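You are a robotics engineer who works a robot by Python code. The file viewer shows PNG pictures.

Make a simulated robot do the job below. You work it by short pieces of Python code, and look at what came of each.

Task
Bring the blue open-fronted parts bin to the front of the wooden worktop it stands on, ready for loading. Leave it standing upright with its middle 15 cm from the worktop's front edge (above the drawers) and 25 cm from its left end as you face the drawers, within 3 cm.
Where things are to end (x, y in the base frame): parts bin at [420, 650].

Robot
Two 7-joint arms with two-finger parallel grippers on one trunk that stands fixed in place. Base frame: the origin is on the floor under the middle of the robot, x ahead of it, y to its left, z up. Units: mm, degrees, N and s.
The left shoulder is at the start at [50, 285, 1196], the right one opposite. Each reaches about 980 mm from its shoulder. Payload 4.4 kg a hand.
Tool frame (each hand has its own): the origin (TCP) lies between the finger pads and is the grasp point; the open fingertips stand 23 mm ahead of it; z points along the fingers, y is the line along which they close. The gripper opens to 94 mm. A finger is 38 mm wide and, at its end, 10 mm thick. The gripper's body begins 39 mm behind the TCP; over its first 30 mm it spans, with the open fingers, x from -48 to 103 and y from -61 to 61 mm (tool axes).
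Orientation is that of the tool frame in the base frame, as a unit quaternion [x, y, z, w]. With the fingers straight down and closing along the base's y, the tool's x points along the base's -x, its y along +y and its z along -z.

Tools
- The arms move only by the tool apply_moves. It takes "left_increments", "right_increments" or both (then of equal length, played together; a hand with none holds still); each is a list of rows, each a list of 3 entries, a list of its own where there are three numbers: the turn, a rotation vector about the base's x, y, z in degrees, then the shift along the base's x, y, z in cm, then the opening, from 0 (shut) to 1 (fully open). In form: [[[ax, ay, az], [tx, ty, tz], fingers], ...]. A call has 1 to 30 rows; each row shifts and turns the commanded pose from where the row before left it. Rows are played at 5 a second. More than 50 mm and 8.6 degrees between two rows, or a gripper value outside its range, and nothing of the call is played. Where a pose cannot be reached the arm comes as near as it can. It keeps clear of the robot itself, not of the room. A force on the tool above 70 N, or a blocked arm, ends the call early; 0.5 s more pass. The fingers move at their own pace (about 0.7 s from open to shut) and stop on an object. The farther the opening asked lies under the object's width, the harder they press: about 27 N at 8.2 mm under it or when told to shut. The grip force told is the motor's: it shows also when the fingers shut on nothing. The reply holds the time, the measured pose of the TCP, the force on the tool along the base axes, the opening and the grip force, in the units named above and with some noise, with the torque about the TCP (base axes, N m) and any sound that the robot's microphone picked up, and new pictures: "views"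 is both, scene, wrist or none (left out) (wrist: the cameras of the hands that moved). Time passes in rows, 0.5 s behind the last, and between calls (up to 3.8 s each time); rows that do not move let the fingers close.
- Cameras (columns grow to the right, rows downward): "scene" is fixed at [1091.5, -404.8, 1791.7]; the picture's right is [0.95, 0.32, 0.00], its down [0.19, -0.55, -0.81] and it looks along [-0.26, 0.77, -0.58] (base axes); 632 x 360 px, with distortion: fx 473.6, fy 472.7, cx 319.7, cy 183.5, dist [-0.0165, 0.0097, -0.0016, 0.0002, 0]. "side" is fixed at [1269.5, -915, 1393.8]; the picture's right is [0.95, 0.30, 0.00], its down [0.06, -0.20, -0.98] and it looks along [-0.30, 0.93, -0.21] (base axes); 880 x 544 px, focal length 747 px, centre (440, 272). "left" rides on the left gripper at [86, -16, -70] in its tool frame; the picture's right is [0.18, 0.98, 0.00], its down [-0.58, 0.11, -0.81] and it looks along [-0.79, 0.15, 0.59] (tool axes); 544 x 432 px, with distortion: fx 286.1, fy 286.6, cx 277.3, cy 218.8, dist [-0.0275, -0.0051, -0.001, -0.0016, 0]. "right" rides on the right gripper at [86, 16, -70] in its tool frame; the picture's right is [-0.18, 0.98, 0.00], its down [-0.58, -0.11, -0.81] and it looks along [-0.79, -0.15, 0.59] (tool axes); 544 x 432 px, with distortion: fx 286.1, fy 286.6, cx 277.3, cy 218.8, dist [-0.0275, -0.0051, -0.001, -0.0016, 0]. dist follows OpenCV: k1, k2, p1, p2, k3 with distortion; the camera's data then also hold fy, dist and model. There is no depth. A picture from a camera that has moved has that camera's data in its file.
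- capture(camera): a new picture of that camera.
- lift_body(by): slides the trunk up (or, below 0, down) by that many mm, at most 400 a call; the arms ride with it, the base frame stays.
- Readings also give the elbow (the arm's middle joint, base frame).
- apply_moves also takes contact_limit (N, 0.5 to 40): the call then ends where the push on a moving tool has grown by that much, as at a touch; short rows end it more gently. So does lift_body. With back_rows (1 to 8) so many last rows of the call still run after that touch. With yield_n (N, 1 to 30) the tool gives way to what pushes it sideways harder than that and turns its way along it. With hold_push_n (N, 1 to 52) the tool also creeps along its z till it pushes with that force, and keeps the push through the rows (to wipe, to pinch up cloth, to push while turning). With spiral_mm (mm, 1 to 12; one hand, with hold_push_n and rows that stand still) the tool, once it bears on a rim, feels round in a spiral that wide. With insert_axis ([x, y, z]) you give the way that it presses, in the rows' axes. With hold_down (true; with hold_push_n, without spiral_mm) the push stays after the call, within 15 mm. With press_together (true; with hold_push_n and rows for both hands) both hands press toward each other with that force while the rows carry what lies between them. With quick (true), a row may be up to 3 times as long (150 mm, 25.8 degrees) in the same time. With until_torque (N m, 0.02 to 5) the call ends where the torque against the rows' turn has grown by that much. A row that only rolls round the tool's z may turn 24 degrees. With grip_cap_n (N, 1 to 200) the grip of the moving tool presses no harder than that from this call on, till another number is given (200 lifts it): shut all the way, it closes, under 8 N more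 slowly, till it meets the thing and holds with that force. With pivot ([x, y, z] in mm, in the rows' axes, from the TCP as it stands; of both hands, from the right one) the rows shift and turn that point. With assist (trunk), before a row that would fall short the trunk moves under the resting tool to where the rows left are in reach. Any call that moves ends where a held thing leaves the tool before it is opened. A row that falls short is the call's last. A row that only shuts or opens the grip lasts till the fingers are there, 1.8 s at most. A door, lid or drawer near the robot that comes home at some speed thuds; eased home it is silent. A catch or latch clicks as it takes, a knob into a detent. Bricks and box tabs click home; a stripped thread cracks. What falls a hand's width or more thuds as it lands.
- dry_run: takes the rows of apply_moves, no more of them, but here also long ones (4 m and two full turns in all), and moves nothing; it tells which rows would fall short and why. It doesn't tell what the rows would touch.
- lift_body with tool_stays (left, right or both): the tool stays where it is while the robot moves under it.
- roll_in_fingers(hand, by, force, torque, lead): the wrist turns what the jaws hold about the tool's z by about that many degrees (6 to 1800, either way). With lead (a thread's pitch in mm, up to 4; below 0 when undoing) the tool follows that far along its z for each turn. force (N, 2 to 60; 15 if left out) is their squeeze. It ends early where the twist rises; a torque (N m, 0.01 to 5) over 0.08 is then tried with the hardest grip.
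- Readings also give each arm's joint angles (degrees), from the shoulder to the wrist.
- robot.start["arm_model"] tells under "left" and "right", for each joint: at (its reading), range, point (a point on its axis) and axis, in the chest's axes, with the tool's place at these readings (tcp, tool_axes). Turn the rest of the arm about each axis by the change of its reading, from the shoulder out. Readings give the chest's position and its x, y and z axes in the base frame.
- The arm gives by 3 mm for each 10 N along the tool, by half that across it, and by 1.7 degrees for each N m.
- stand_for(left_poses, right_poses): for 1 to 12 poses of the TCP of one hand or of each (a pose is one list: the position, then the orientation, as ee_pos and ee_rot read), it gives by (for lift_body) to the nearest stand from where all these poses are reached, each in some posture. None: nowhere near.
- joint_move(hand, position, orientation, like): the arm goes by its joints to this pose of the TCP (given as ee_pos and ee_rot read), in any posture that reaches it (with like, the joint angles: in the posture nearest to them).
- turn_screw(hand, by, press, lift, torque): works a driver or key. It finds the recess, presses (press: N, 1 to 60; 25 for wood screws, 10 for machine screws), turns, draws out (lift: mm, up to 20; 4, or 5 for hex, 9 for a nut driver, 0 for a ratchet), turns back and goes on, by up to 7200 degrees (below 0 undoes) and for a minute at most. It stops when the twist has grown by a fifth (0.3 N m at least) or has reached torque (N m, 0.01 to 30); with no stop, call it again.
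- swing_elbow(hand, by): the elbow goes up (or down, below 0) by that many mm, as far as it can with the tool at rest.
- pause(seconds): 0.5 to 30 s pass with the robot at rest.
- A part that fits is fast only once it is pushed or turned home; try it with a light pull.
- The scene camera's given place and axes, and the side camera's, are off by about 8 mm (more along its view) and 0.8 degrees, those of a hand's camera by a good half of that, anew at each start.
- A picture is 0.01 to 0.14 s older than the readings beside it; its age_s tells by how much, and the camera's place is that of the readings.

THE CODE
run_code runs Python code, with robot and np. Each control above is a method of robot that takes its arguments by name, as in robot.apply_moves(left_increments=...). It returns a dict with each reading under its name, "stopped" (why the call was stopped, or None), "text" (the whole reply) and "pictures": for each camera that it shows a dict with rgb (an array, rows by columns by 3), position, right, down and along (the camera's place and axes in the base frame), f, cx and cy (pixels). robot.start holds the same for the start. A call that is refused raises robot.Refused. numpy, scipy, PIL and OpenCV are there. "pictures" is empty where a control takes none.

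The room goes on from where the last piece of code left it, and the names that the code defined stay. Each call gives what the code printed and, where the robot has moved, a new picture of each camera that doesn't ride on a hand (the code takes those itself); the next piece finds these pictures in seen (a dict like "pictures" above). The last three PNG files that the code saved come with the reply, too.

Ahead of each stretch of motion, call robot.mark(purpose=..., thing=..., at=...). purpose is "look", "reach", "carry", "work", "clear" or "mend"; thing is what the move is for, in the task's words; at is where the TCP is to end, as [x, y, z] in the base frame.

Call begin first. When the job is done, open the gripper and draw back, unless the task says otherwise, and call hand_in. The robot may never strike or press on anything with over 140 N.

Request:
begin()

```text
The code runs in /workdir/runs/start0.
clock: 0.0
left_ee_pos: [341.3, 434.4, 1188.2]
left_ee_rot: [0.0, 1.0, 0.0, 0.0]
left_ft_force: [0.4, -0.5, 0.6]
left_moment: [-0.04, 0.01, -0.02]
left_width: 93.9
left_gripper_force: 0.2
left_joint angles: [6.8, 96.1, 18.3, 133.2, 112.2, -103.6, 46.5]
left_elbow: [64.6, 704.3, 1247.8]
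right_ee_pos: [509.8, 48.5, 1224.0]
right_ee_rot: [0.0, 1.0, -0.001, 0.0]
right_ft_force: [0.1, -0.2, 0.6]
right_moment: [-0.01, 0.01, 0.0]
right_width: 94.0
right_gripper_force: 0.1
right_joint angles: [96.1, 8.0, -70.4, 92.1, -82.8, 110.1, -93.6]
right_elbow: [467.4, -327.7, 1247.7]
trunk travel left (down, up): [-275.0, 288.0]
chest position: [-0.8, 1.1, 1195.4]
chest axes: [[1.0, 0.0, 0.0], [0.0, 1.0, 0.0], [0.0, 0.0, 1.0]]
at 0 s; pictures: scene, side
```

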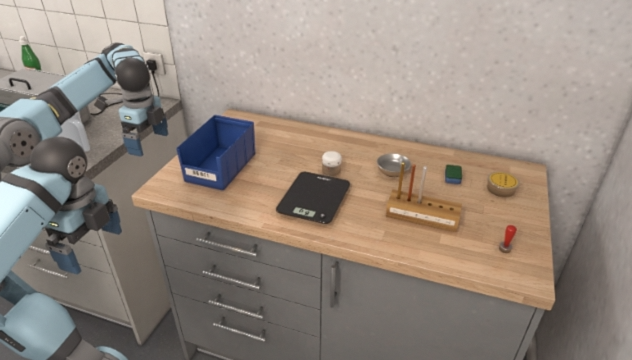

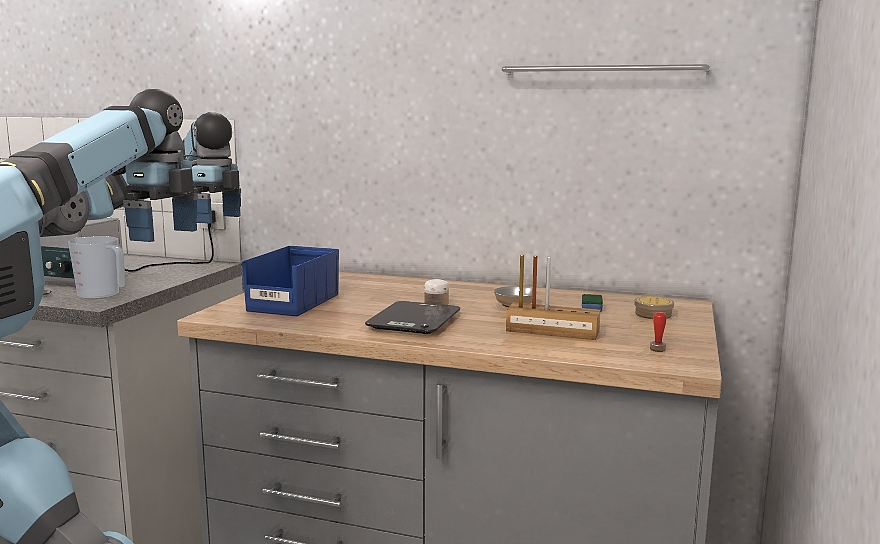

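```python
from PIL import Image
import cv2
print(robot.start.keys())
for k,p in robot.start['pictures'].items():
    print(k,{a:b for a,b in p.items() if a!='rgb'})
print(robot.start['arm_model'])
P=robot.start['pictures']
def crop(p,box,s,name):
    im=Image.fromarray(p['rgb']).crop(box)
    im=im.resize((im.width*s,im.height*s),Image.BICUBIC); im.save(name)
crop(P['scene'],(120,90,300,230),6,'a.png')
crop(P['side'],(160,220,380,360),5,'b.png')
```

```text
dict_keys(['stopped', 'text', 'clock', 'left_ee_pos', 'left_ee_rot', 'left_ft_force', 'left_moment', 'left_width', 'left_gripper_force', 'left_joint angles', 'left_elbow', 'right_ee_pos', 'right_ee_rot', 'right_ft_force', 'right_moment', 'right_width', 'right_gripper_force', 'right_joint angles', 'right_elbow', 'trunk travel left (down, up)', 'chest position', 'chest axes', 'pictures', 'arm_model'])
scene {'position': array([1091.5, -404.8, 1791.7]), 'right': array([0.9464, 0.3231, 0.    ]), 'down': array([ 0.1874, -0.5488, -0.8147]), 'along': array([-0.2632,  0.771 , -0.5799]), 'f': 473.6, 'cx': 319.7, 'cy': 183.5, 'fy': 472.7, 'dist': array([-0.0165,  0.0097, -0.0016,  0.0002,  0.    ]), 'model': 'radial', 'age_s': 0.118}
right {'position': array([ 423. ,   64.7, 1294.7]), 'right': array([ 1.843e-01,  9.829e-01, -3.000e-04]), 'down': array([ 0.5808, -0.1086,  0.8068]), 'along': array([ 0.7929, -0.1489, -0.5909]), 'f': 286.1, 'cx': 277.3, 'cy': 218.8, 'fy': 286.6, 'dist': array([-0.0275, -0.0051, -0.001 , -0.0016,  0.    ]), 'model': 'radial', 'age_s': 0.022}
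left {'position': array([ 255.3,  417.4, 1257.1]), 'right': array([-1.822e-01,  9.833e-01,  1.000e-04]), 'down': array([0.5813, 0.1076, 0.8066]), 'along': array([ 0.7931,  0.1469, -0.5911]), 'f': 286.1, 'cx': 277.3, 'cy': 218.8, 'fy': 286.6, 'dist': array([-0.0275, -0.0051, -0.001 , -0.0016,  0.    ]), 'model': 'radial', 'age_s': 0.04}
side {'position': array([1269.5, -915. , 1393.8]), 'right': array([0.9531, 0.3027, 0.    ]), 'down': array([ 0.064 , -0.2014, -0.9774]), 'along': array([-0.2959,  0.9315, -0.2114]), 'f': 747.3, 'cx': 440.0, 'cy': 272.0, 'age_s': 0.063}
{'left': {'at': [6.84, 96.09, 18.29, 133.23, 112.17, -103.63, 46.5], 'range': [[-66.0, 170.0], [-23.0, 147.0], [-147.0, 147.0], [2.0, 144.0], [-164.0, 164.0], [-115.0, 115.0], [-172.0, 172.0]], 'point': [[50.0, 209.4, 0.0], [50.0, 285.0, 0.0], [48.4, 410.3, 13.3], [62.8, 702.0, 52.7], [160.6, 625.7, 90.2], [342.4, 433.9, 154.4], [342.4, 433.8, 99.4]], 'axis': [[0.0, -1.0, 0.0], [0.9929, 0.0, 0.1191], [0.0126, -0.9944, -0.1054], [0.424, 0.1008, -0.9], [-0.6684, 0.7054, -0.236], [-0.7259, -0.6878, 0.0003], [0.0, 0.0004, 1.0]], 'slides': [False, False, False, False, False, False, False], 'tcp': [342.4, 433.8, -7.6], 'tool_axes': [[-1.0, 0.0008, 0.0], [0.0008, 1.0, -0.0004], [0.0, -0.0004, -1.0]]}, 'right': {'at': [96.09, 7.97, -70.44, 92.06, -82.82, 110.05, -93.6], 'range': [[-66.0, 170.0], [-23.0, 147.0], [-147.0, 147.0], [2.0, 144.0], [-164.0, 164.0], [-115.0, 115.0], [-172.0, 172.0]], 'point': [[50.0, -209.4, 0.0], [50.0, -285.0, 0.0], [174.1, -302.5, 13.2], [465.5, -324.6, 51.1], [492.8, -206.7, 97.3], [508.8, 48.3, 190.6], [508.8, 48.3, 135.6]], 'axis': [[0.0, -1.0, 0.0], [0.1061, 0.0, -0.9944], [0.9847, -0.1387, 0.1051], [-0.1462, -0.3316, 0.932], [0.059, 0.9375, 0.3428], [-0.998, 0.0628, 0.0], [0.0, 0.0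, -1.0]], 'slides': [False, False, False, False, False, False, False], 'tcp': [508.8, 48.3, 28.6], 'tool_axes': [[-1.0, 0.0001, 0.0], [0.0001, 1.0, 0.0], [0.0, 0.0, -1.0]]}}
at 0 s; pictures: a.png, b.png
```

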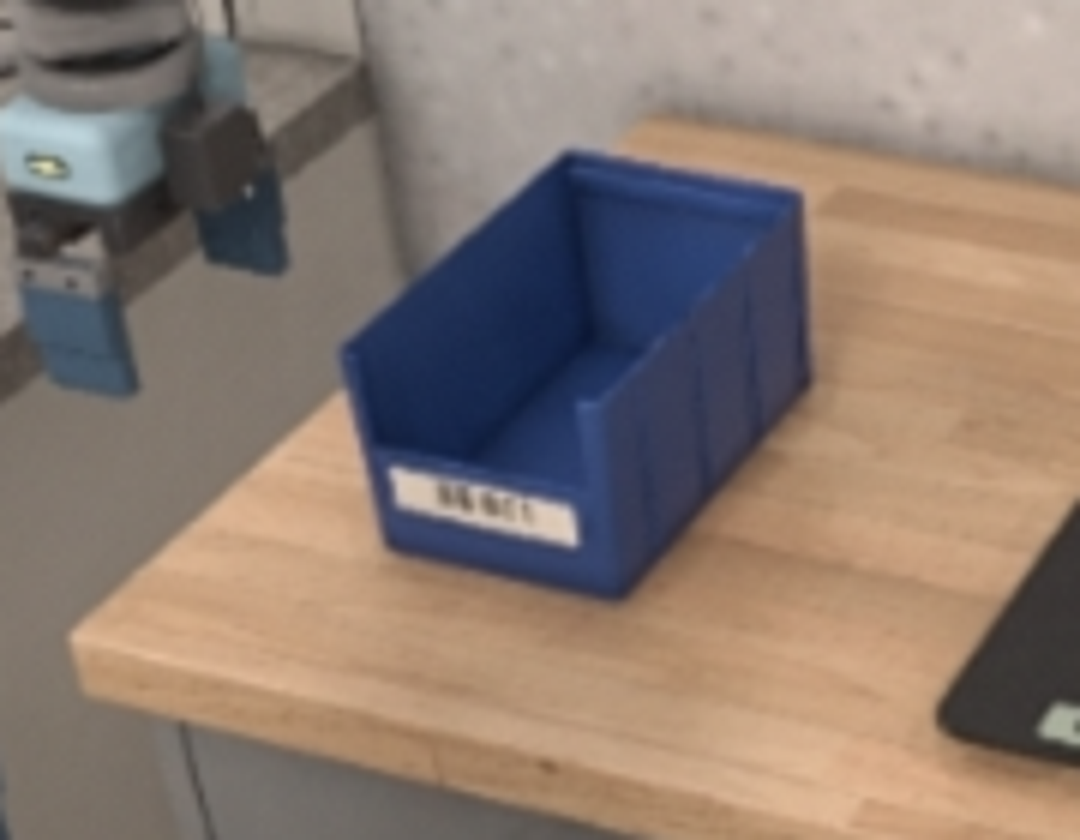

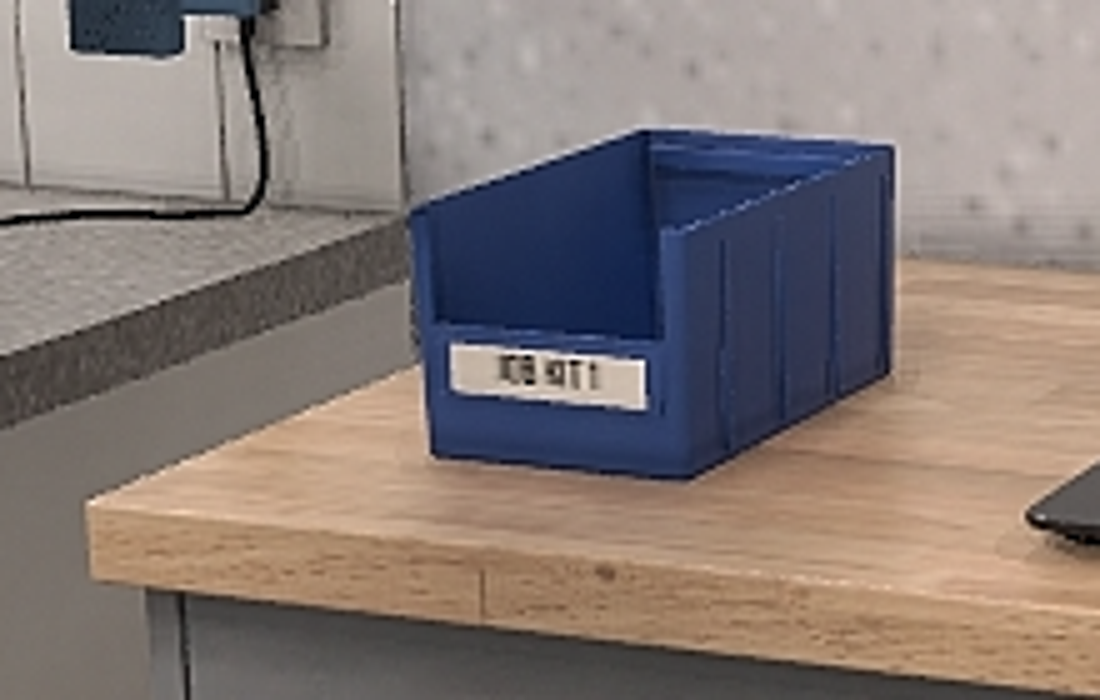

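```python
def ray(p,u,v):
    K=np.array([[p['f'],0,p['cx']],[0,p.get('fy',p['f']),p['cy']],[0,0,1]])
    d=p.get('dist',np.zeros(5))
    x,y=cv2.undistortPoints(np.array([[[u,v]]],float),K,np.array(d,float))[0,0]
    r=p['right']*x+p['down']*y+p['along']
    return np.array(p['position'],float),r/np.linalg.norm(r)
def tri(*rays):
    A=np.zeros((3,3));b=np.zeros(3)
    for o,r in rays:
        M=np.eye(3)-np.outer(r,r);A+=M;b+=M@o
    X=np.linalg.solve(A,b)
    return X.round(1),[round(np.linalg.norm(np.cross(X-o,r)),1) for o,r in rays]
def onz(p,u,v,z):
    o,r=ray(p,u,v);return (o+r*(z-o[2])/r[2]).round(1)
def proj(p,X):
    X=np.atleast_2d(np.array(X,float))-p['position']
    c=np.stack([X@p['right'],X@p['down'],X@p['along']],1)
    K=np.array([[p['f'],0,p['cx']],[0,p.get('fy',p['f']),p['cy']],[0,0,1]])
    return cv2.projectPoints(c,np.zeros(3),np.zeros(3),K,np.array(p.get('dist',np.zeros(5)),float))[0][:,0]
sa=lambda x,y:(120+x/6-.5,90+y/6-.5)
sb=lambda x,y:(160+x/5-.5,220+y/5-.5)
pts={'top FL':((343,350),(411,214)),'top FR':((598,404),(680,234)),'top BL':((568,150),(643,128)),'top BR':((803,192),(895,145)),
'bot FL':((388,548),(433,457)),'bot FR':((622,600),(692,479)),'bot BR':((812,380),(891,374)),'table FL':((70,637),(87,502)),'table FL low':((82,693),(91,578))}
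for k,(a,b) in pts.items():
    print(k,tri(ray(P['scene'],*sa(*a)),ray(P['side'],*sb(*b))))
print('table FR',tri(ray(P['scene'],554,300),ray(P['side'],721,379)))
print('table BR',tri(ray(P['scene'],547,164),ray(P['side'],712,299)))
crop(P['left'],(0,0,544,432),2,'a.png')
crop(P['right'],(0,0,544,432),2,'b.png')
crop(P['scene'],(0,0,632,360),2,'c.png')
```

```text
top FL (array([ 265.4,  643.7, 1031.1]), [np.float64(0.6), np.float64(0.6)])
top FR (array([ 415.2,  639.5, 1031.3]), [np.float64(0.1), np.float64(0.1)])
top BL (array([ 266.3,  875.5, 1034. ]), [np.float64(0.8), np.float64(0.8)])
top BR (array([ 417.3,  873.8, 1033.4]), [np.float64(0.3), np.float64(0.3)])
bot FL (array([272. , 639.7, 909.9]), [np.float64(1.1), np.float64(1.1)])
bot FR (array([416.2, 636.3, 911.6]), [np.float64(1.4), np.float64(1.4)])
bot BR (array([410.8, 875.1, 906.7]), [np.float64(0.7), np.float64(0.7)])
table FL (array([162.5, 514.6, 911.6]), [np.float64(2.1), np.float64(2.1)])
table FL low (array([160.6, 514.7, 874.2]), [np.float64(2.8), np.float64(2.8)])
table FR (array([1372.8,  490.1,  909.9]), [np.float64(4.6), np.float64(4.6)])
table BR (array([1381. , 1117.6,  912. ]), [np.float64(7.4), np.float64(7.4)])
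at 0 s; pictures: a.png, b.png, c.png
```

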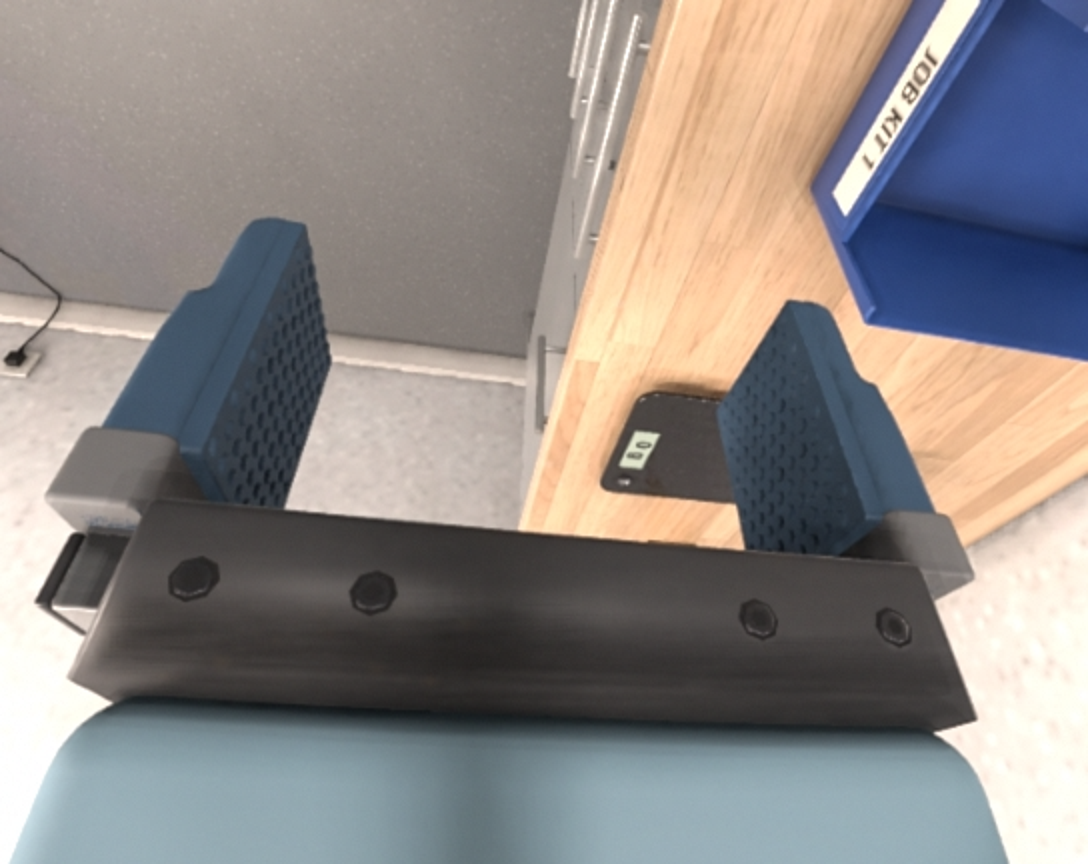

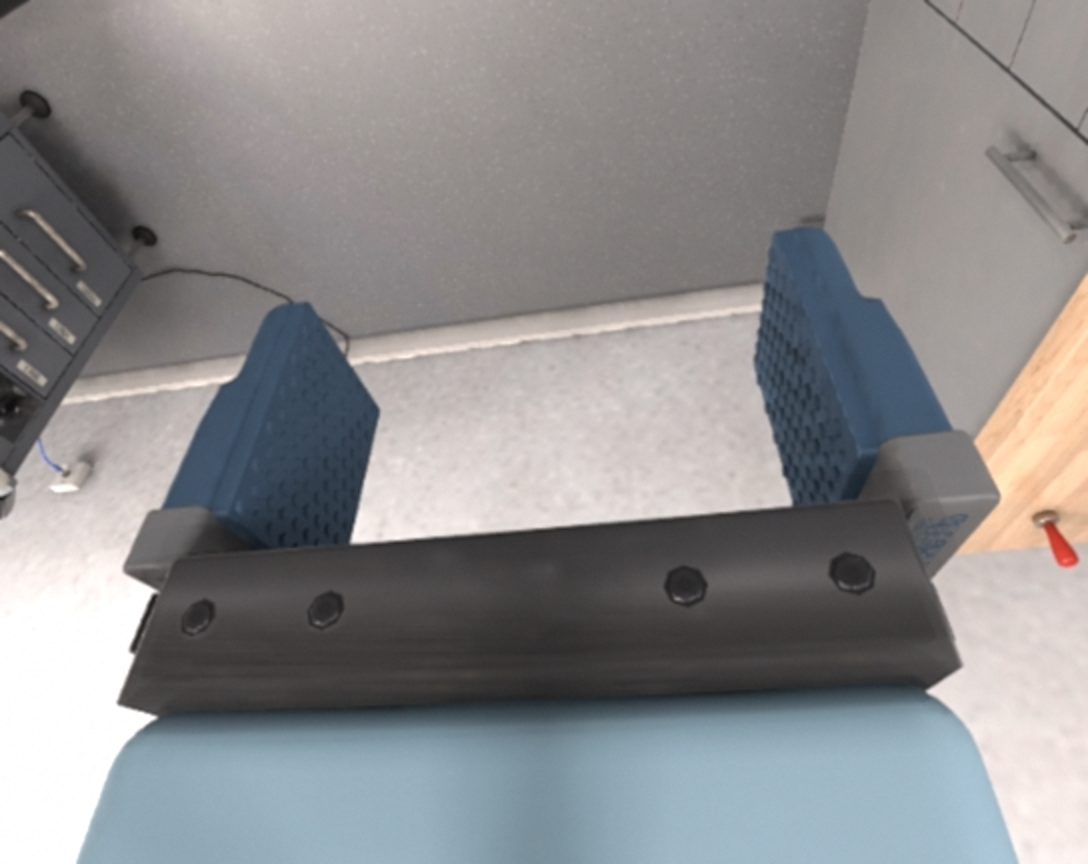

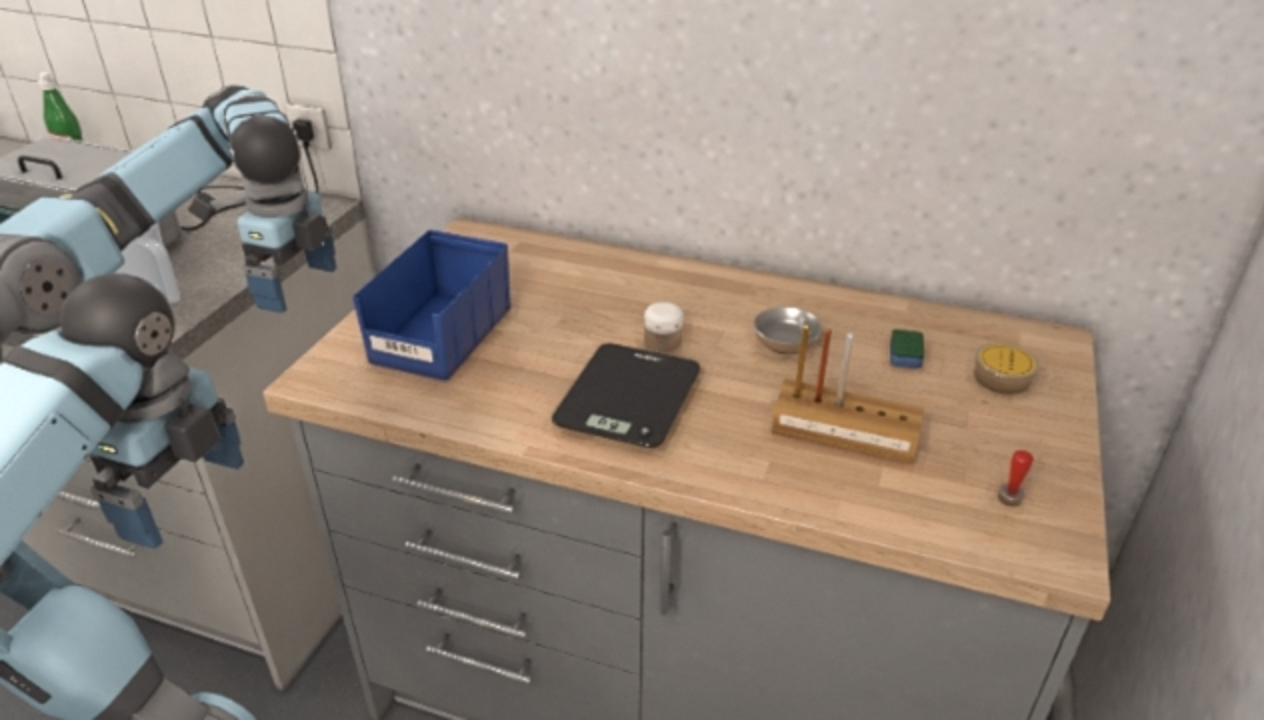

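```python
from scipy.spatial.transform import Rotation as R
L=P['left']
h=lambda x,y:(x/2-.25,y/2-.25)
print('top FR',onz(L,*h(868,322),1033),'bot FR',onz(L,*h(812,187),910),'top right wall',onz(L,*h(1086,358),1033))
for uv in [(680,0),(590,285),(522,525)]: print('edge',onz(L,*h(*uv),910))
print('scale', [onz(P['scene'],*h(*uv),925) for uv in [(553,420),(655,445),(700,365),(603,343)]])
print('jug',tri(ray(P['scene'],80,116),ray(P['side'],118,240)))
for ang in (90,-90):
    rows=[[[0,0,ang],[8,31,-10],0.6],[[0,0,0],[0,0,-7.5],0.6],[[0,0,0],[0,0,2.5],0],[[0,0,0],[7.5,-9.5,0],0],[[0,0,0],[0,0,-2.5],0]]
    print(robot.dry_run(left_increments=rows)['text'])
crop(P['side'],(0,60,440,400),3,'a.png')
```

```text
top FR [ 425.2  615.8 1033. ] bot FR [420.9 617.5 910. ] top right wall [ 424.8  758.8 1033. ]
edge [340.6 498.  910. ]
edge [524.8 494.1 910. ]
edge [915.8 496.2 910. ]
scale [array([620.6, 580.7, 925. ]), array([779.6, 575. , 925. ]), array([786. , 784.7, 925. ]), array([618.6, 793.6, 925. ])]
jug (array([-124.2,  676. , 1060.6]), [np.float64(0.1), np.float64(0.1)])
every row is in reach
every row is in reach
at 0 s; pictures: scene, side, a.png
```

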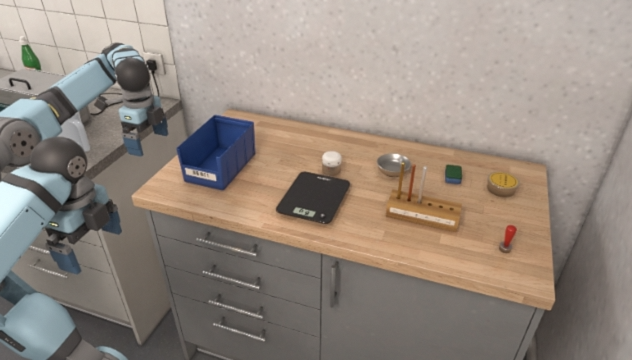

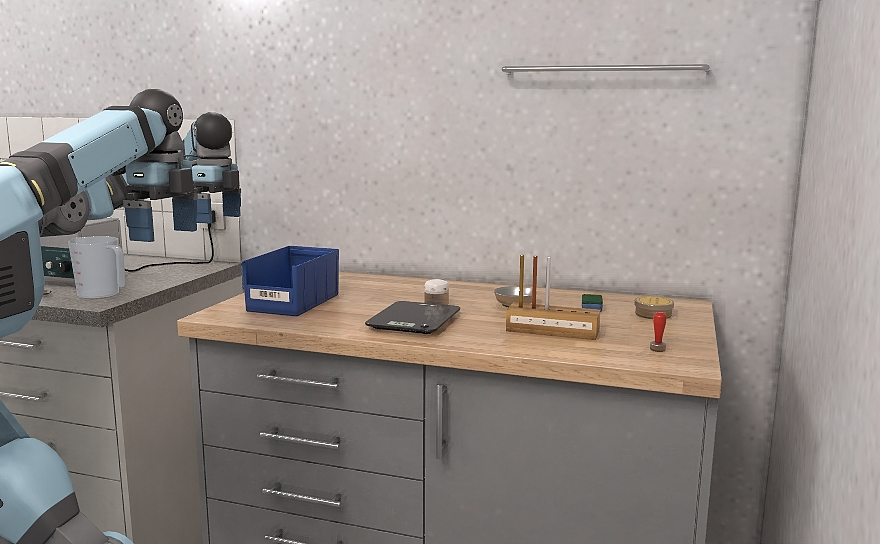

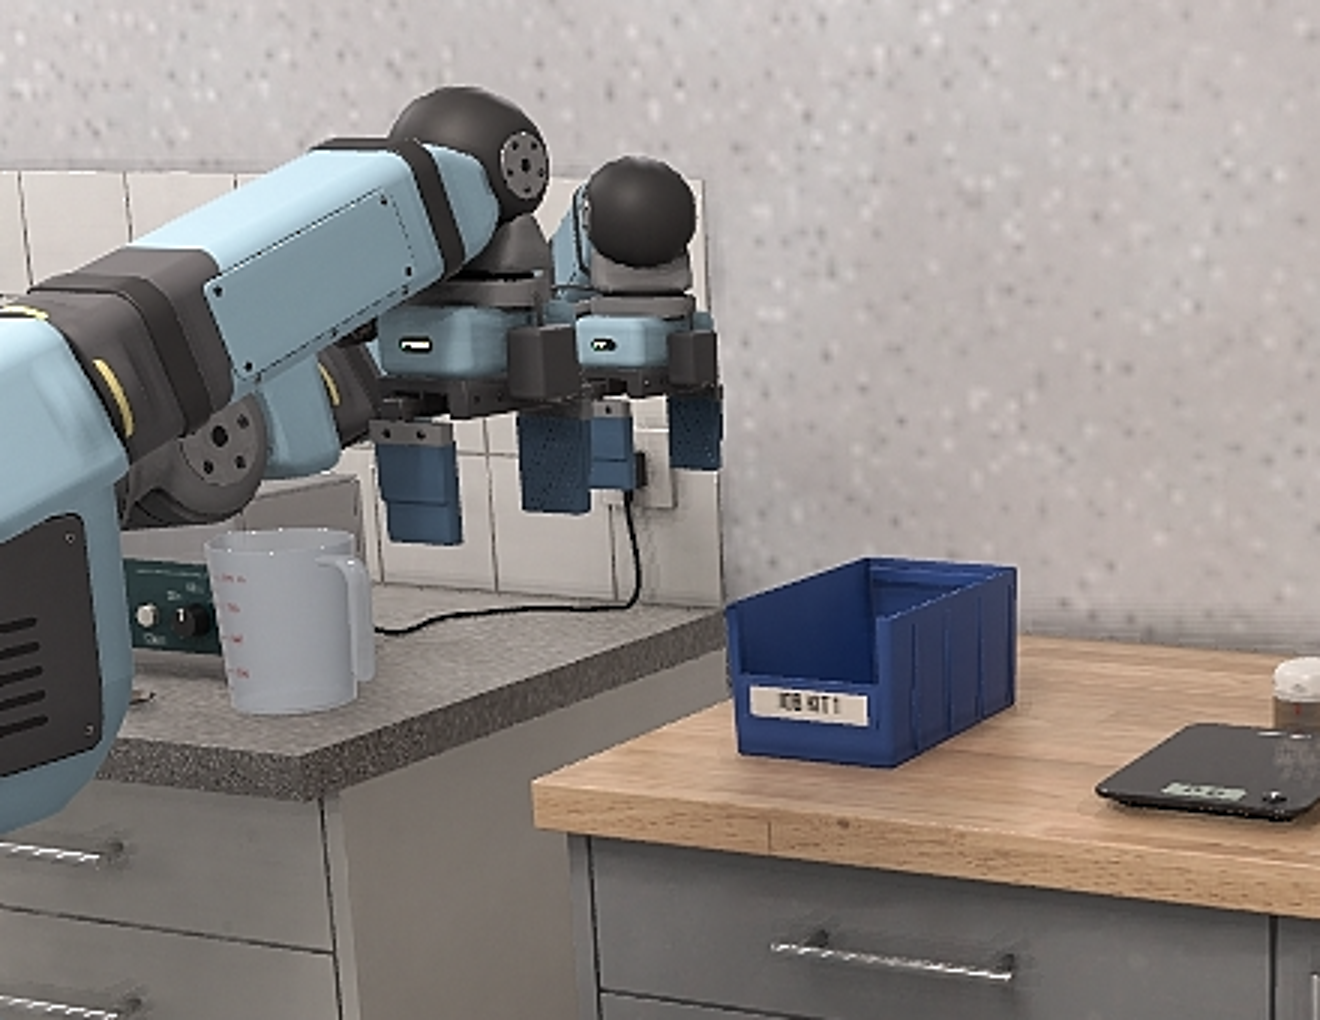

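```python
def ease(n,a=0.3):
    t=(np.arange(n)+.5)/n
    v=np.minimum(1,np.minimum(t,1-t)/a); v=np.sin(v*np.pi/2)
    return v/v.sum()
def rows_to(d,rot,g0,g1,n):
    w=ease(n);c=np.cumsum(w)
    return [[list(np.array(rot,float)*w[i]),list(np.array(d,float)/10*w[i]),float(np.clip(g0+(g1-g0)*c[i],0,1))] for i in range(n)]
cur=np.array(robot.start['left_ee_pos'])
hov=np.array([421,738,1088.])
rows=rows_to(hov-cur,[0,0,90],1,0.55,15)
print(max(abs(r[0][2]) for r in rows), robot.dry_run(left_increments=rows)['text'])
robot.mark(purpose='reach',thing='blue parts bin',at=[421,738,1012])
r=robot.apply_moves(left_increments=rows,views='wrist')
print(r['text'])
H=r['pictures']['left']
crop(H,(0,0,544,432),2,'a.png')
```

```text
7.653861441467566 every row is in reach
clock: 3.8
left_ee_pos: [422.3, 737.1, 1089.3]
left_ee_rot: [-0.707, 0.707, 0.001, 0.0]
left_ft_force: [-0.5, 0.1, -0.2]
left_moment: [0.03, -0.02, 0.01]
left_width: 52.2
left_gripper_force: 0.1
left_joint angles: [-23.0, 80.1, 40.0, 94.0, 81.7, -107.2, 87.4]
left_elbow: [40.5, 699.6, 1134.8]
right_ee_pos: [509.9, 48.5, 1224.0]
right_ee_rot: [0.0, 1.0, -0.001, 0.0]
right_ft_force: [0.2, -0.6, -0.2]
right_moment: [-0.01, -0.01, -0.01]
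right_width: 94.0
right_gripper_force: 0.1
right_joint angles: [96.1, 8.0, -70.4, 92.0, -82.8, 110.1, -93.6]
right_elbow: [467.4, -327.7, 1247.7]
left joints allow a turn about the tool's z of: [260.0, -80.0]
trunk travel left (down, up): [-275.0, 288.0]
chest position: [-0.8, 1.1, 1195.1]
chest axes: [[1.0, 0.0, 0.0], [0.0, 1.0, 0.0], [0.0, 0.0, 1.0]]
at 4 s; pictures: scene, side, a.png
```

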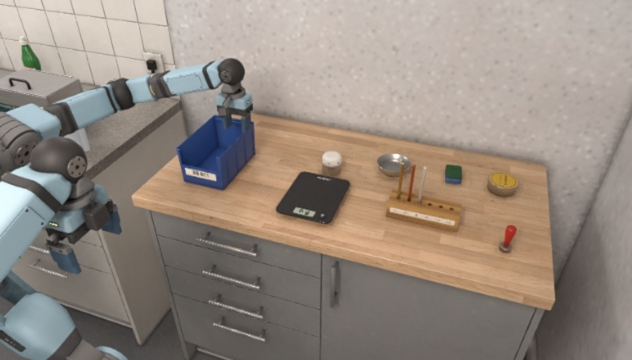

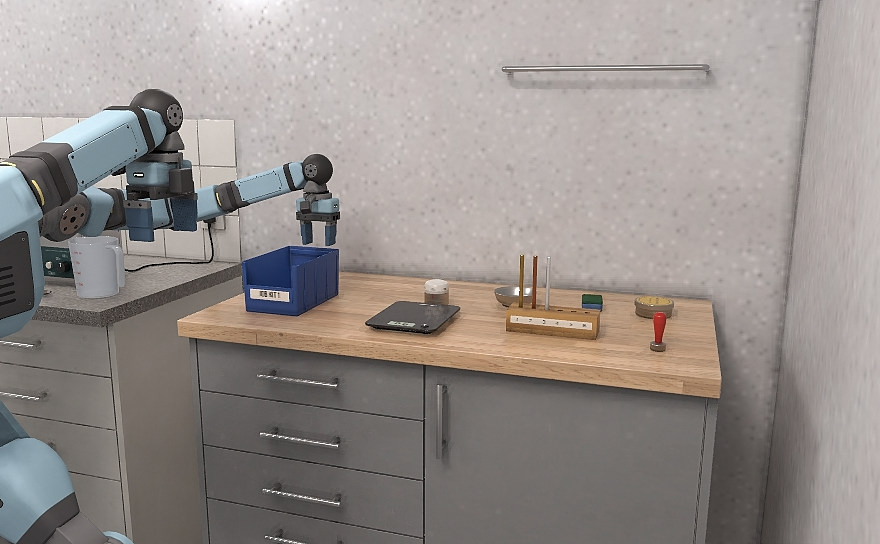

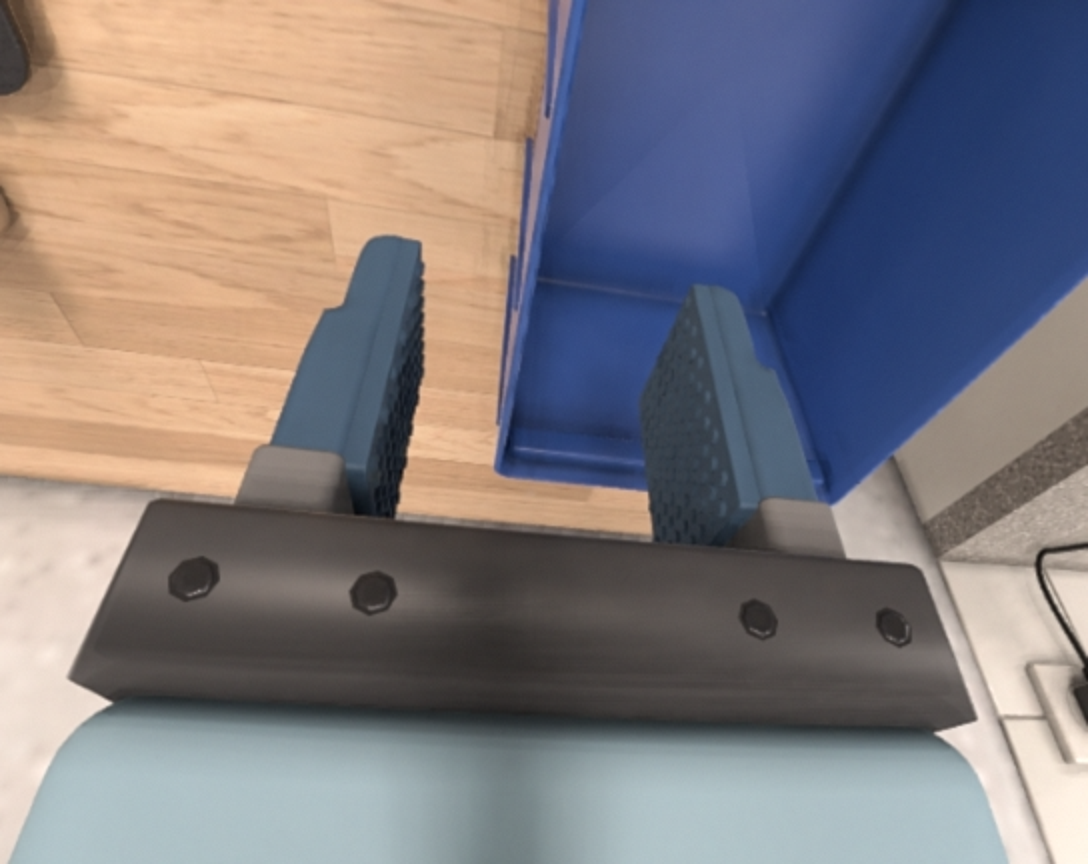

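```python
print({a:b for a,b in H.items() if a!='rgb'})
for uv in [(580,0),(548,190),(520,350),(500,470),(497,473),(832,503),(1086,272)]:
    print(uv,onz(H,*h(*uv),1033))
print('floor corners',onz(H,*h(540,280),913),onz(H,*h(768,314),913))
# fingertips check
print('tips', proj(H,[[422.3+26,737.1-19,1066.3],[422.3-26,737.1-19,1066.3]])*2)
print('tri top wall', tri(ray(H,*h(497,473)),ray(P['scene'],*sa(803,192)),ray(P['side'],*sb(895,145))))
print('counter corner',tri(ray(P['scene'],180,100),ray(P['side'],241,264)), onz(P['side'],102,312,920))
crop(seen['side'],(0,120,400,360),3,'a.png')
crop(seen['scene'],(0,30,300,230),4,'b.png')
```

```text
{'position': array([ 439.2,  651. , 1156.7]), 'right': array([-0.9834, -0.1816,  0.0015]), 'down': array([-0.1063,  0.5829,  0.8056]), 'along': array([-0.1472,  0.792 , -0.5925]), 'f': 286.1, 'cx': 277.3, 'cy': 218.8, 'fy': 286.6, 'dist': array([-0.0275, -0.0051, -0.001 , -0.0016,  0.    ]), 'model': 'radial', 'age_s': 0.04}
(580, 0) [ 428.1  684.6 1033. ]
(548, 190) [ 427.5  722.  1033. ]
(520, 350) [ 427.   774.2 1033. ]
(500, 470) [ 426.   841.1 1033. ]
(497, 473) [ 427.   843.5 1033. ]
(832, 503) [ 280.7  841.7 1033. ]
(1086, 272) [ 281.2  716.7 1033. ]
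floor corners [411.7 841.1 913. ] [282.8 840.6 913. ]
tips [[439.29097656 249.39533245]
 [705.05452632 290.28292248]]
tri top wall (array([ 427.5,  850.4, 1038.1]), [np.float64(8.0), np.float64(7.9), np.float64(0.6)])
counter corner (array([ -79. , 1170. ,  903.1]), [np.float64(2.9), np.float64(2.9)]) [-30.5 493.2 920. ]
at 4 s; pictures: a.png, b.png
```

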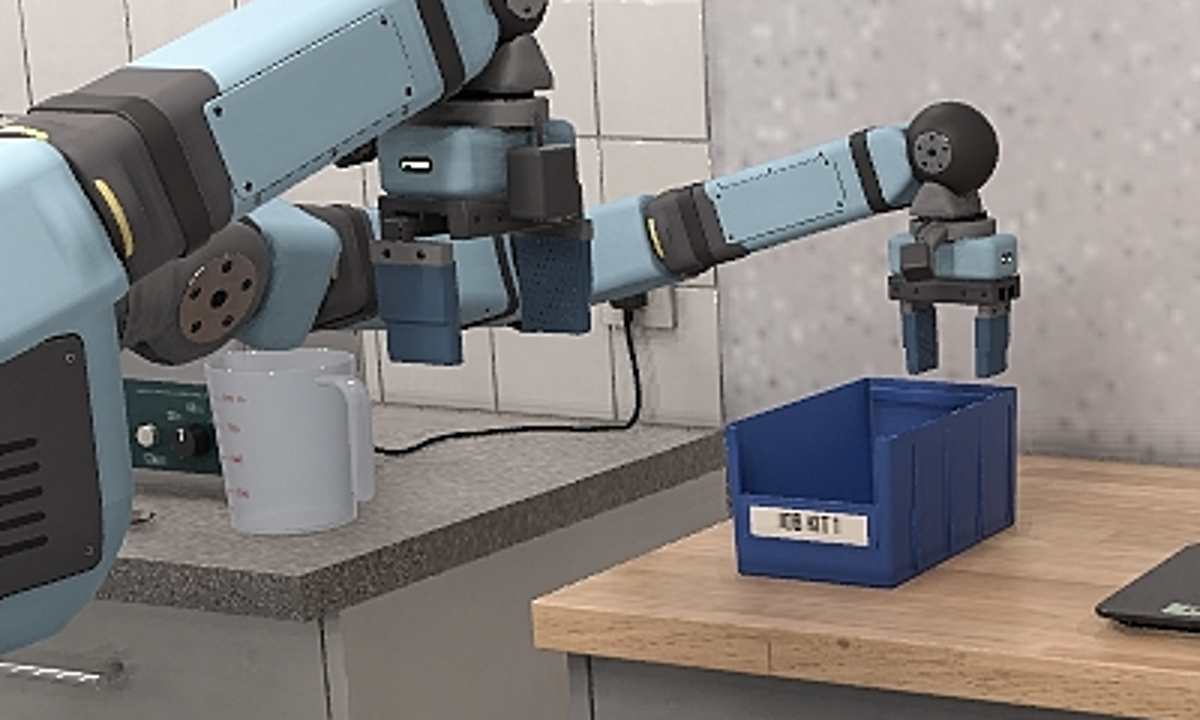

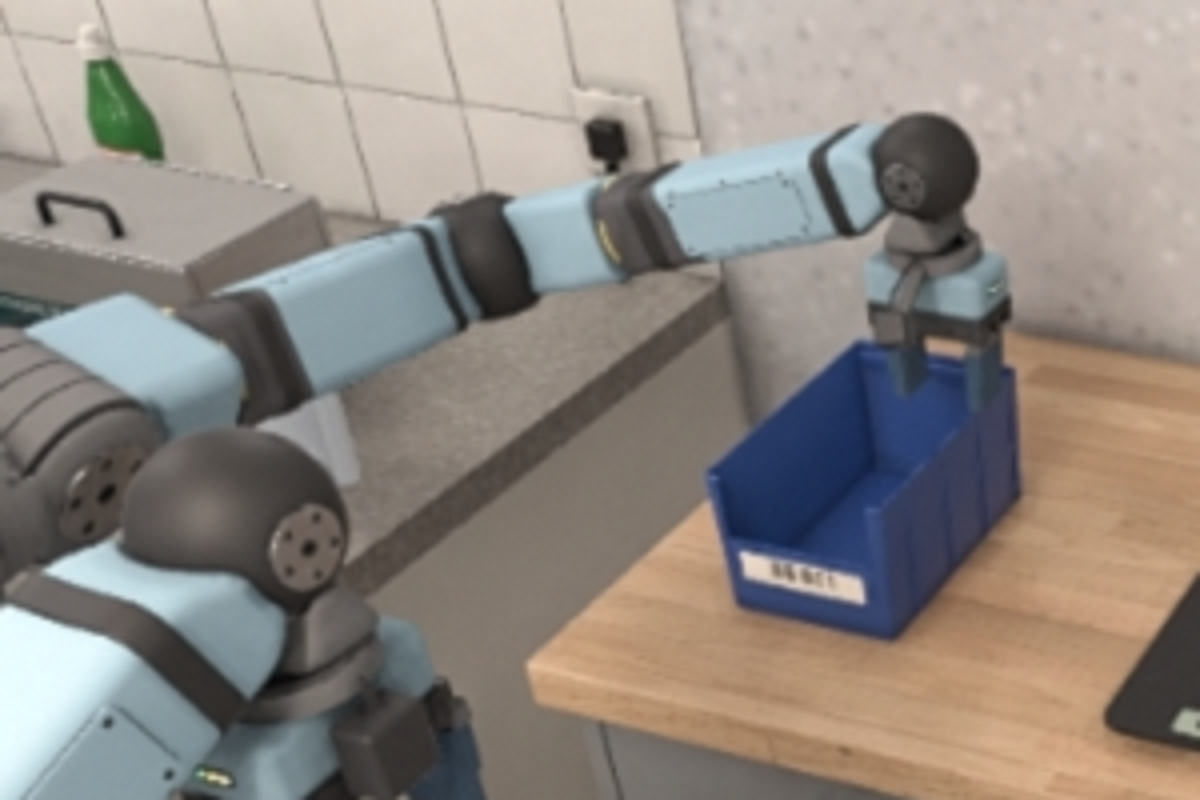

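```python
cur=np.array(r['left_ee_pos'])
g=np.array([424,735,1011.])
robot.mark(purpose='reach',thing='blue parts bin',at=list(g))
rows=rows_to(g-cur,[0,0,0],0.55,0.4,7)+[[[0,0,0],[0,0,0],0.0]]+[[[0,0,0],[0,0,0],0.0]]
r=robot.apply_moves(left_increments=rows,views='wrist')
print(r['text'])
H2=r['pictures']['left']
crop(H2,(0,0,544,432),2,'a.png')
s=robot.capture(camera='side')['pictures']['side']
crop(s,(160,160,400,360),5,'b.png')
```

```text
clock: 6.4
left_ee_pos: [424.6, 735.7, 1009.4]
left_ee_rot: [-0.706, 0.708, 0.006, -0.007]
left_ft_force: [0.1, 0.4, 1.9]
left_mean force: [0.05, -0.54, 1.46]
left_moment: [-0.05, 0.44, 0.03]
left_width: 2.8
left_gripper_force: 27.1
left_joint angles: [-26.5, 78.2, 34.2, 94.2, 79.9, -98.8, 87.4]
left_elbow: [28.9, 697.3, 1118.5]
right_ee_pos: [509.8, 48.3, 1224.0]
right_ee_rot: [0.0, 1.0, -0.001, 0.0]
right_ft_force: [0.4, -0.4, -0.4]
right_mean force: [-0.13, 0.01, -0.08]
right_moment: [0.03, 0.0, 0.0]
right_width: 94.0
right_gripper_force: 0.1
right_joint angles: [96.2, 7.9, -70.4, 92.0, -82.8, 110.1, -93.6]
right_elbow: [466.8, -323.4, 1244.0]
left joints allow a turn about the tool's z of: [260.0, -90.0]
trunk travel left (down, up): [-275.0, 288.0]
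chest position: [-0.4, -1.8, 1195.3]
chest axes: [[1.0, 0.0, 0.0], [0.0, 1.0, 0.0002], [0.0, -0.0002, 1.0]]
at 6 s; pictures: scene, side, a.png, b.png
```

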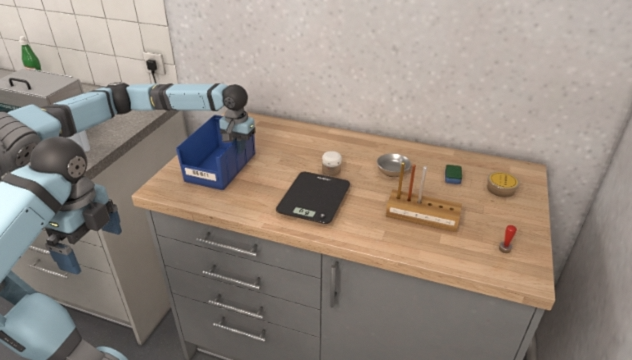

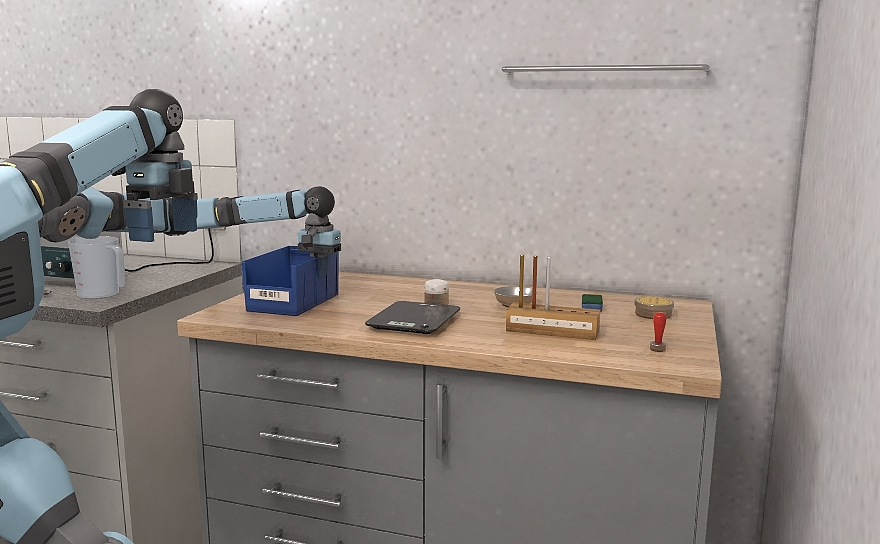

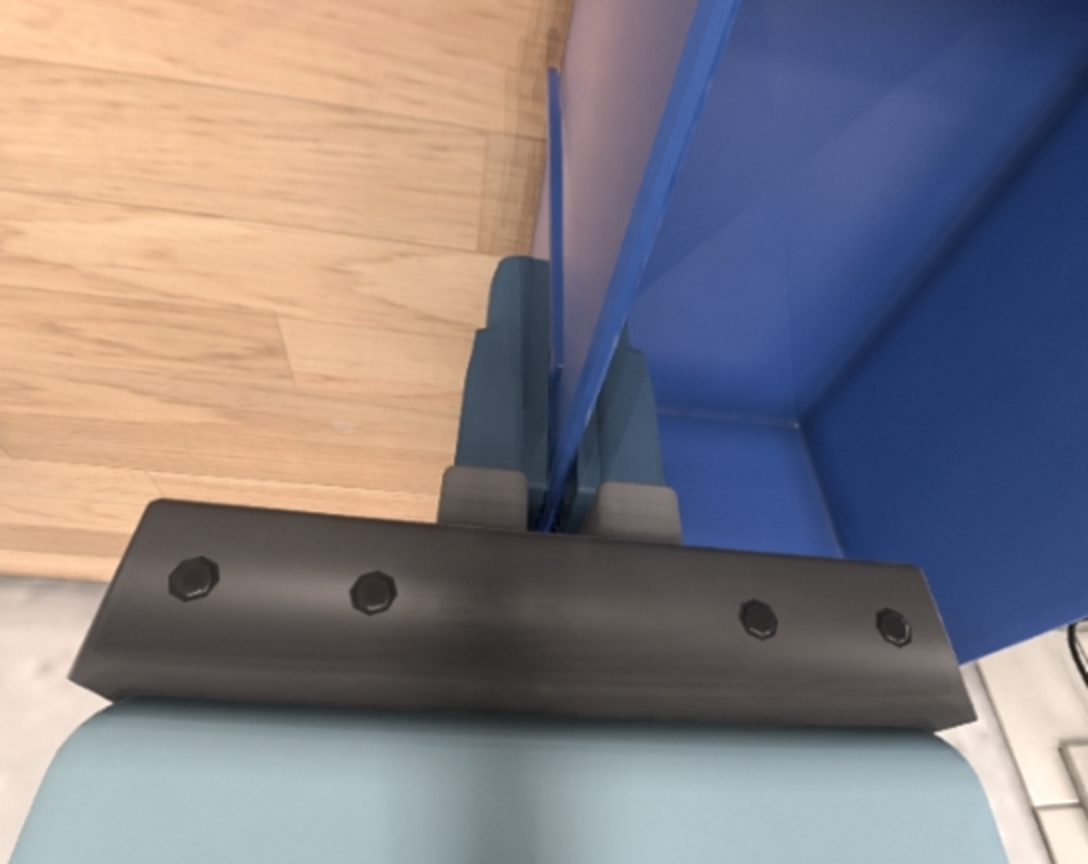

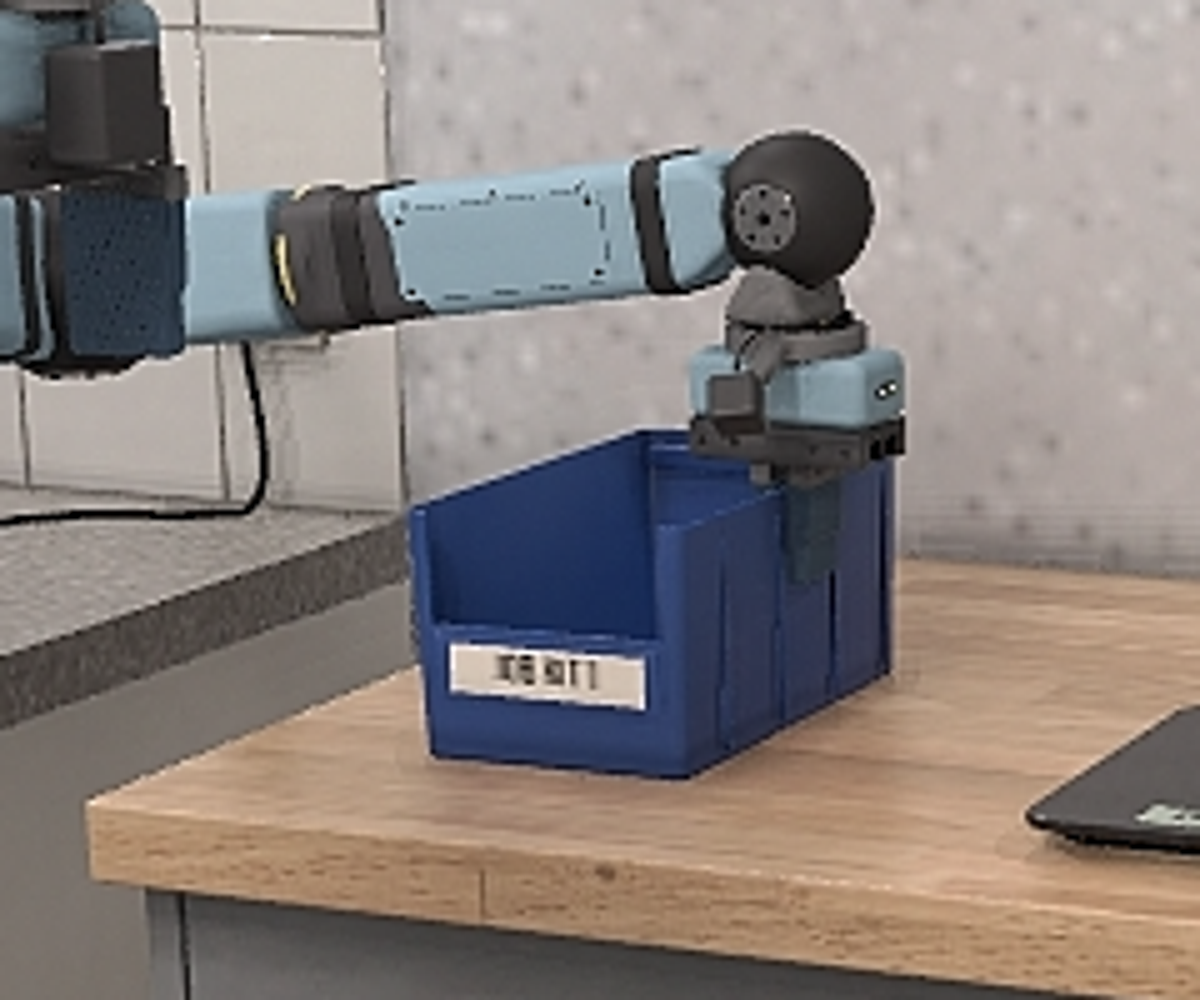

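```python
goal=g+np.array([70,-86,0])
n=12
w=ease(n);t=np.arange(1,n+1)/n
sm=lambda x:(lambda c:c*c*(3-2*c))(np.clip(x,0,1))
xy=sm((t-0.17)/0.8)
z=36*sm(t/0.4)-16*sm((t-0.62)/0.38)
path=np.c_[70*xy,-86*xy,z]
d=np.diff(np.vstack([np.zeros(3),path]),axis=0)
rows=[[[0,0,0],list(x/10),0.0] for x in d]
print(path.round(1)); print(robot.dry_run(left_increments=rows)['text'])
robot.mark(purpose='carry',thing='blue parts bin',at=list(goal))
r=robot.apply_moves(left_increments=rows,views='both')
print(r['text'])
H3=r['pictures']['left']
crop(H3,(0,0,544,432),2,'a.png')
s=robot.capture(camera='side')['pictures']['side'];c=robot.capture(camera='scene')['pictures']['scene']
crop(s,(160,220,380,360),5,'b.png')
crop(c,(120,90,300,230),6,'c.png')
```

```text
[[  0.   -0.    4. ]
 [  0.   -0.   13.5]
 [  2.   -2.4  24.6]
 [  7.6  -9.3  33.3]
 [ 15.9 -19.5  36. ]
 [ 25.9 -31.8  36. ]
 [ 36.7 -45.1  36. ]
 [ 47.4 -58.3  35.3]
 [ 57.  -70.1  31.7]
 [ 64.6 -79.3  26.5]
 [ 69.1 -84.9  22. ]
 [ 70.  -86.   20. ]]
every row is in reach
clock: 9.1
left_ee_pos: [493.6, 649.0, 1028.4]
left_ee_rot: [-0.706, 0.709, -0.001, 0.001]
left_ft_force: [0.2, 0.0, -2.9]
left_moment: [-0.01, -0.23, -0.01]
left_width: 2.8
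left_gripper_force: 26.3
left_joint angles: [-30.7, 98.0, 24.1, 97.0, 95.9, -82.2, 100.2]
left_elbow: [102.9, 701.0, 1241.0]
right_ee_pos: [510.2, 48.8, 1223.9]
right_ee_rot: [0.0, 1.0, -0.001, 0.0]
right_ft_force: [-0.2, -0.1, -0.3]
right_moment: [0.03, -0.01, 0.0]
right_width: 94.0
right_gripper_force: 0.2
right_joint angles: [96.2, 7.9, -70.4, 92.0, -82.8, 110.1, -93.6]
right_elbow: [466.8, -323.4, 1244.0]
left joints allow a turn about the tool's z of: [270.0, -70.0]
trunk travel left (down, up): [-275.0, 288.0]
chest position: [-0.1, -1.3, 1195.3]
chest axes: [[1.0, 0.0, -0.0004], [0.0, 1.0, -0.0003], [0.0004, 0.0003, 1.0]]
at 9 s; pictures: scene, side, a.png, b.png, c.png
```

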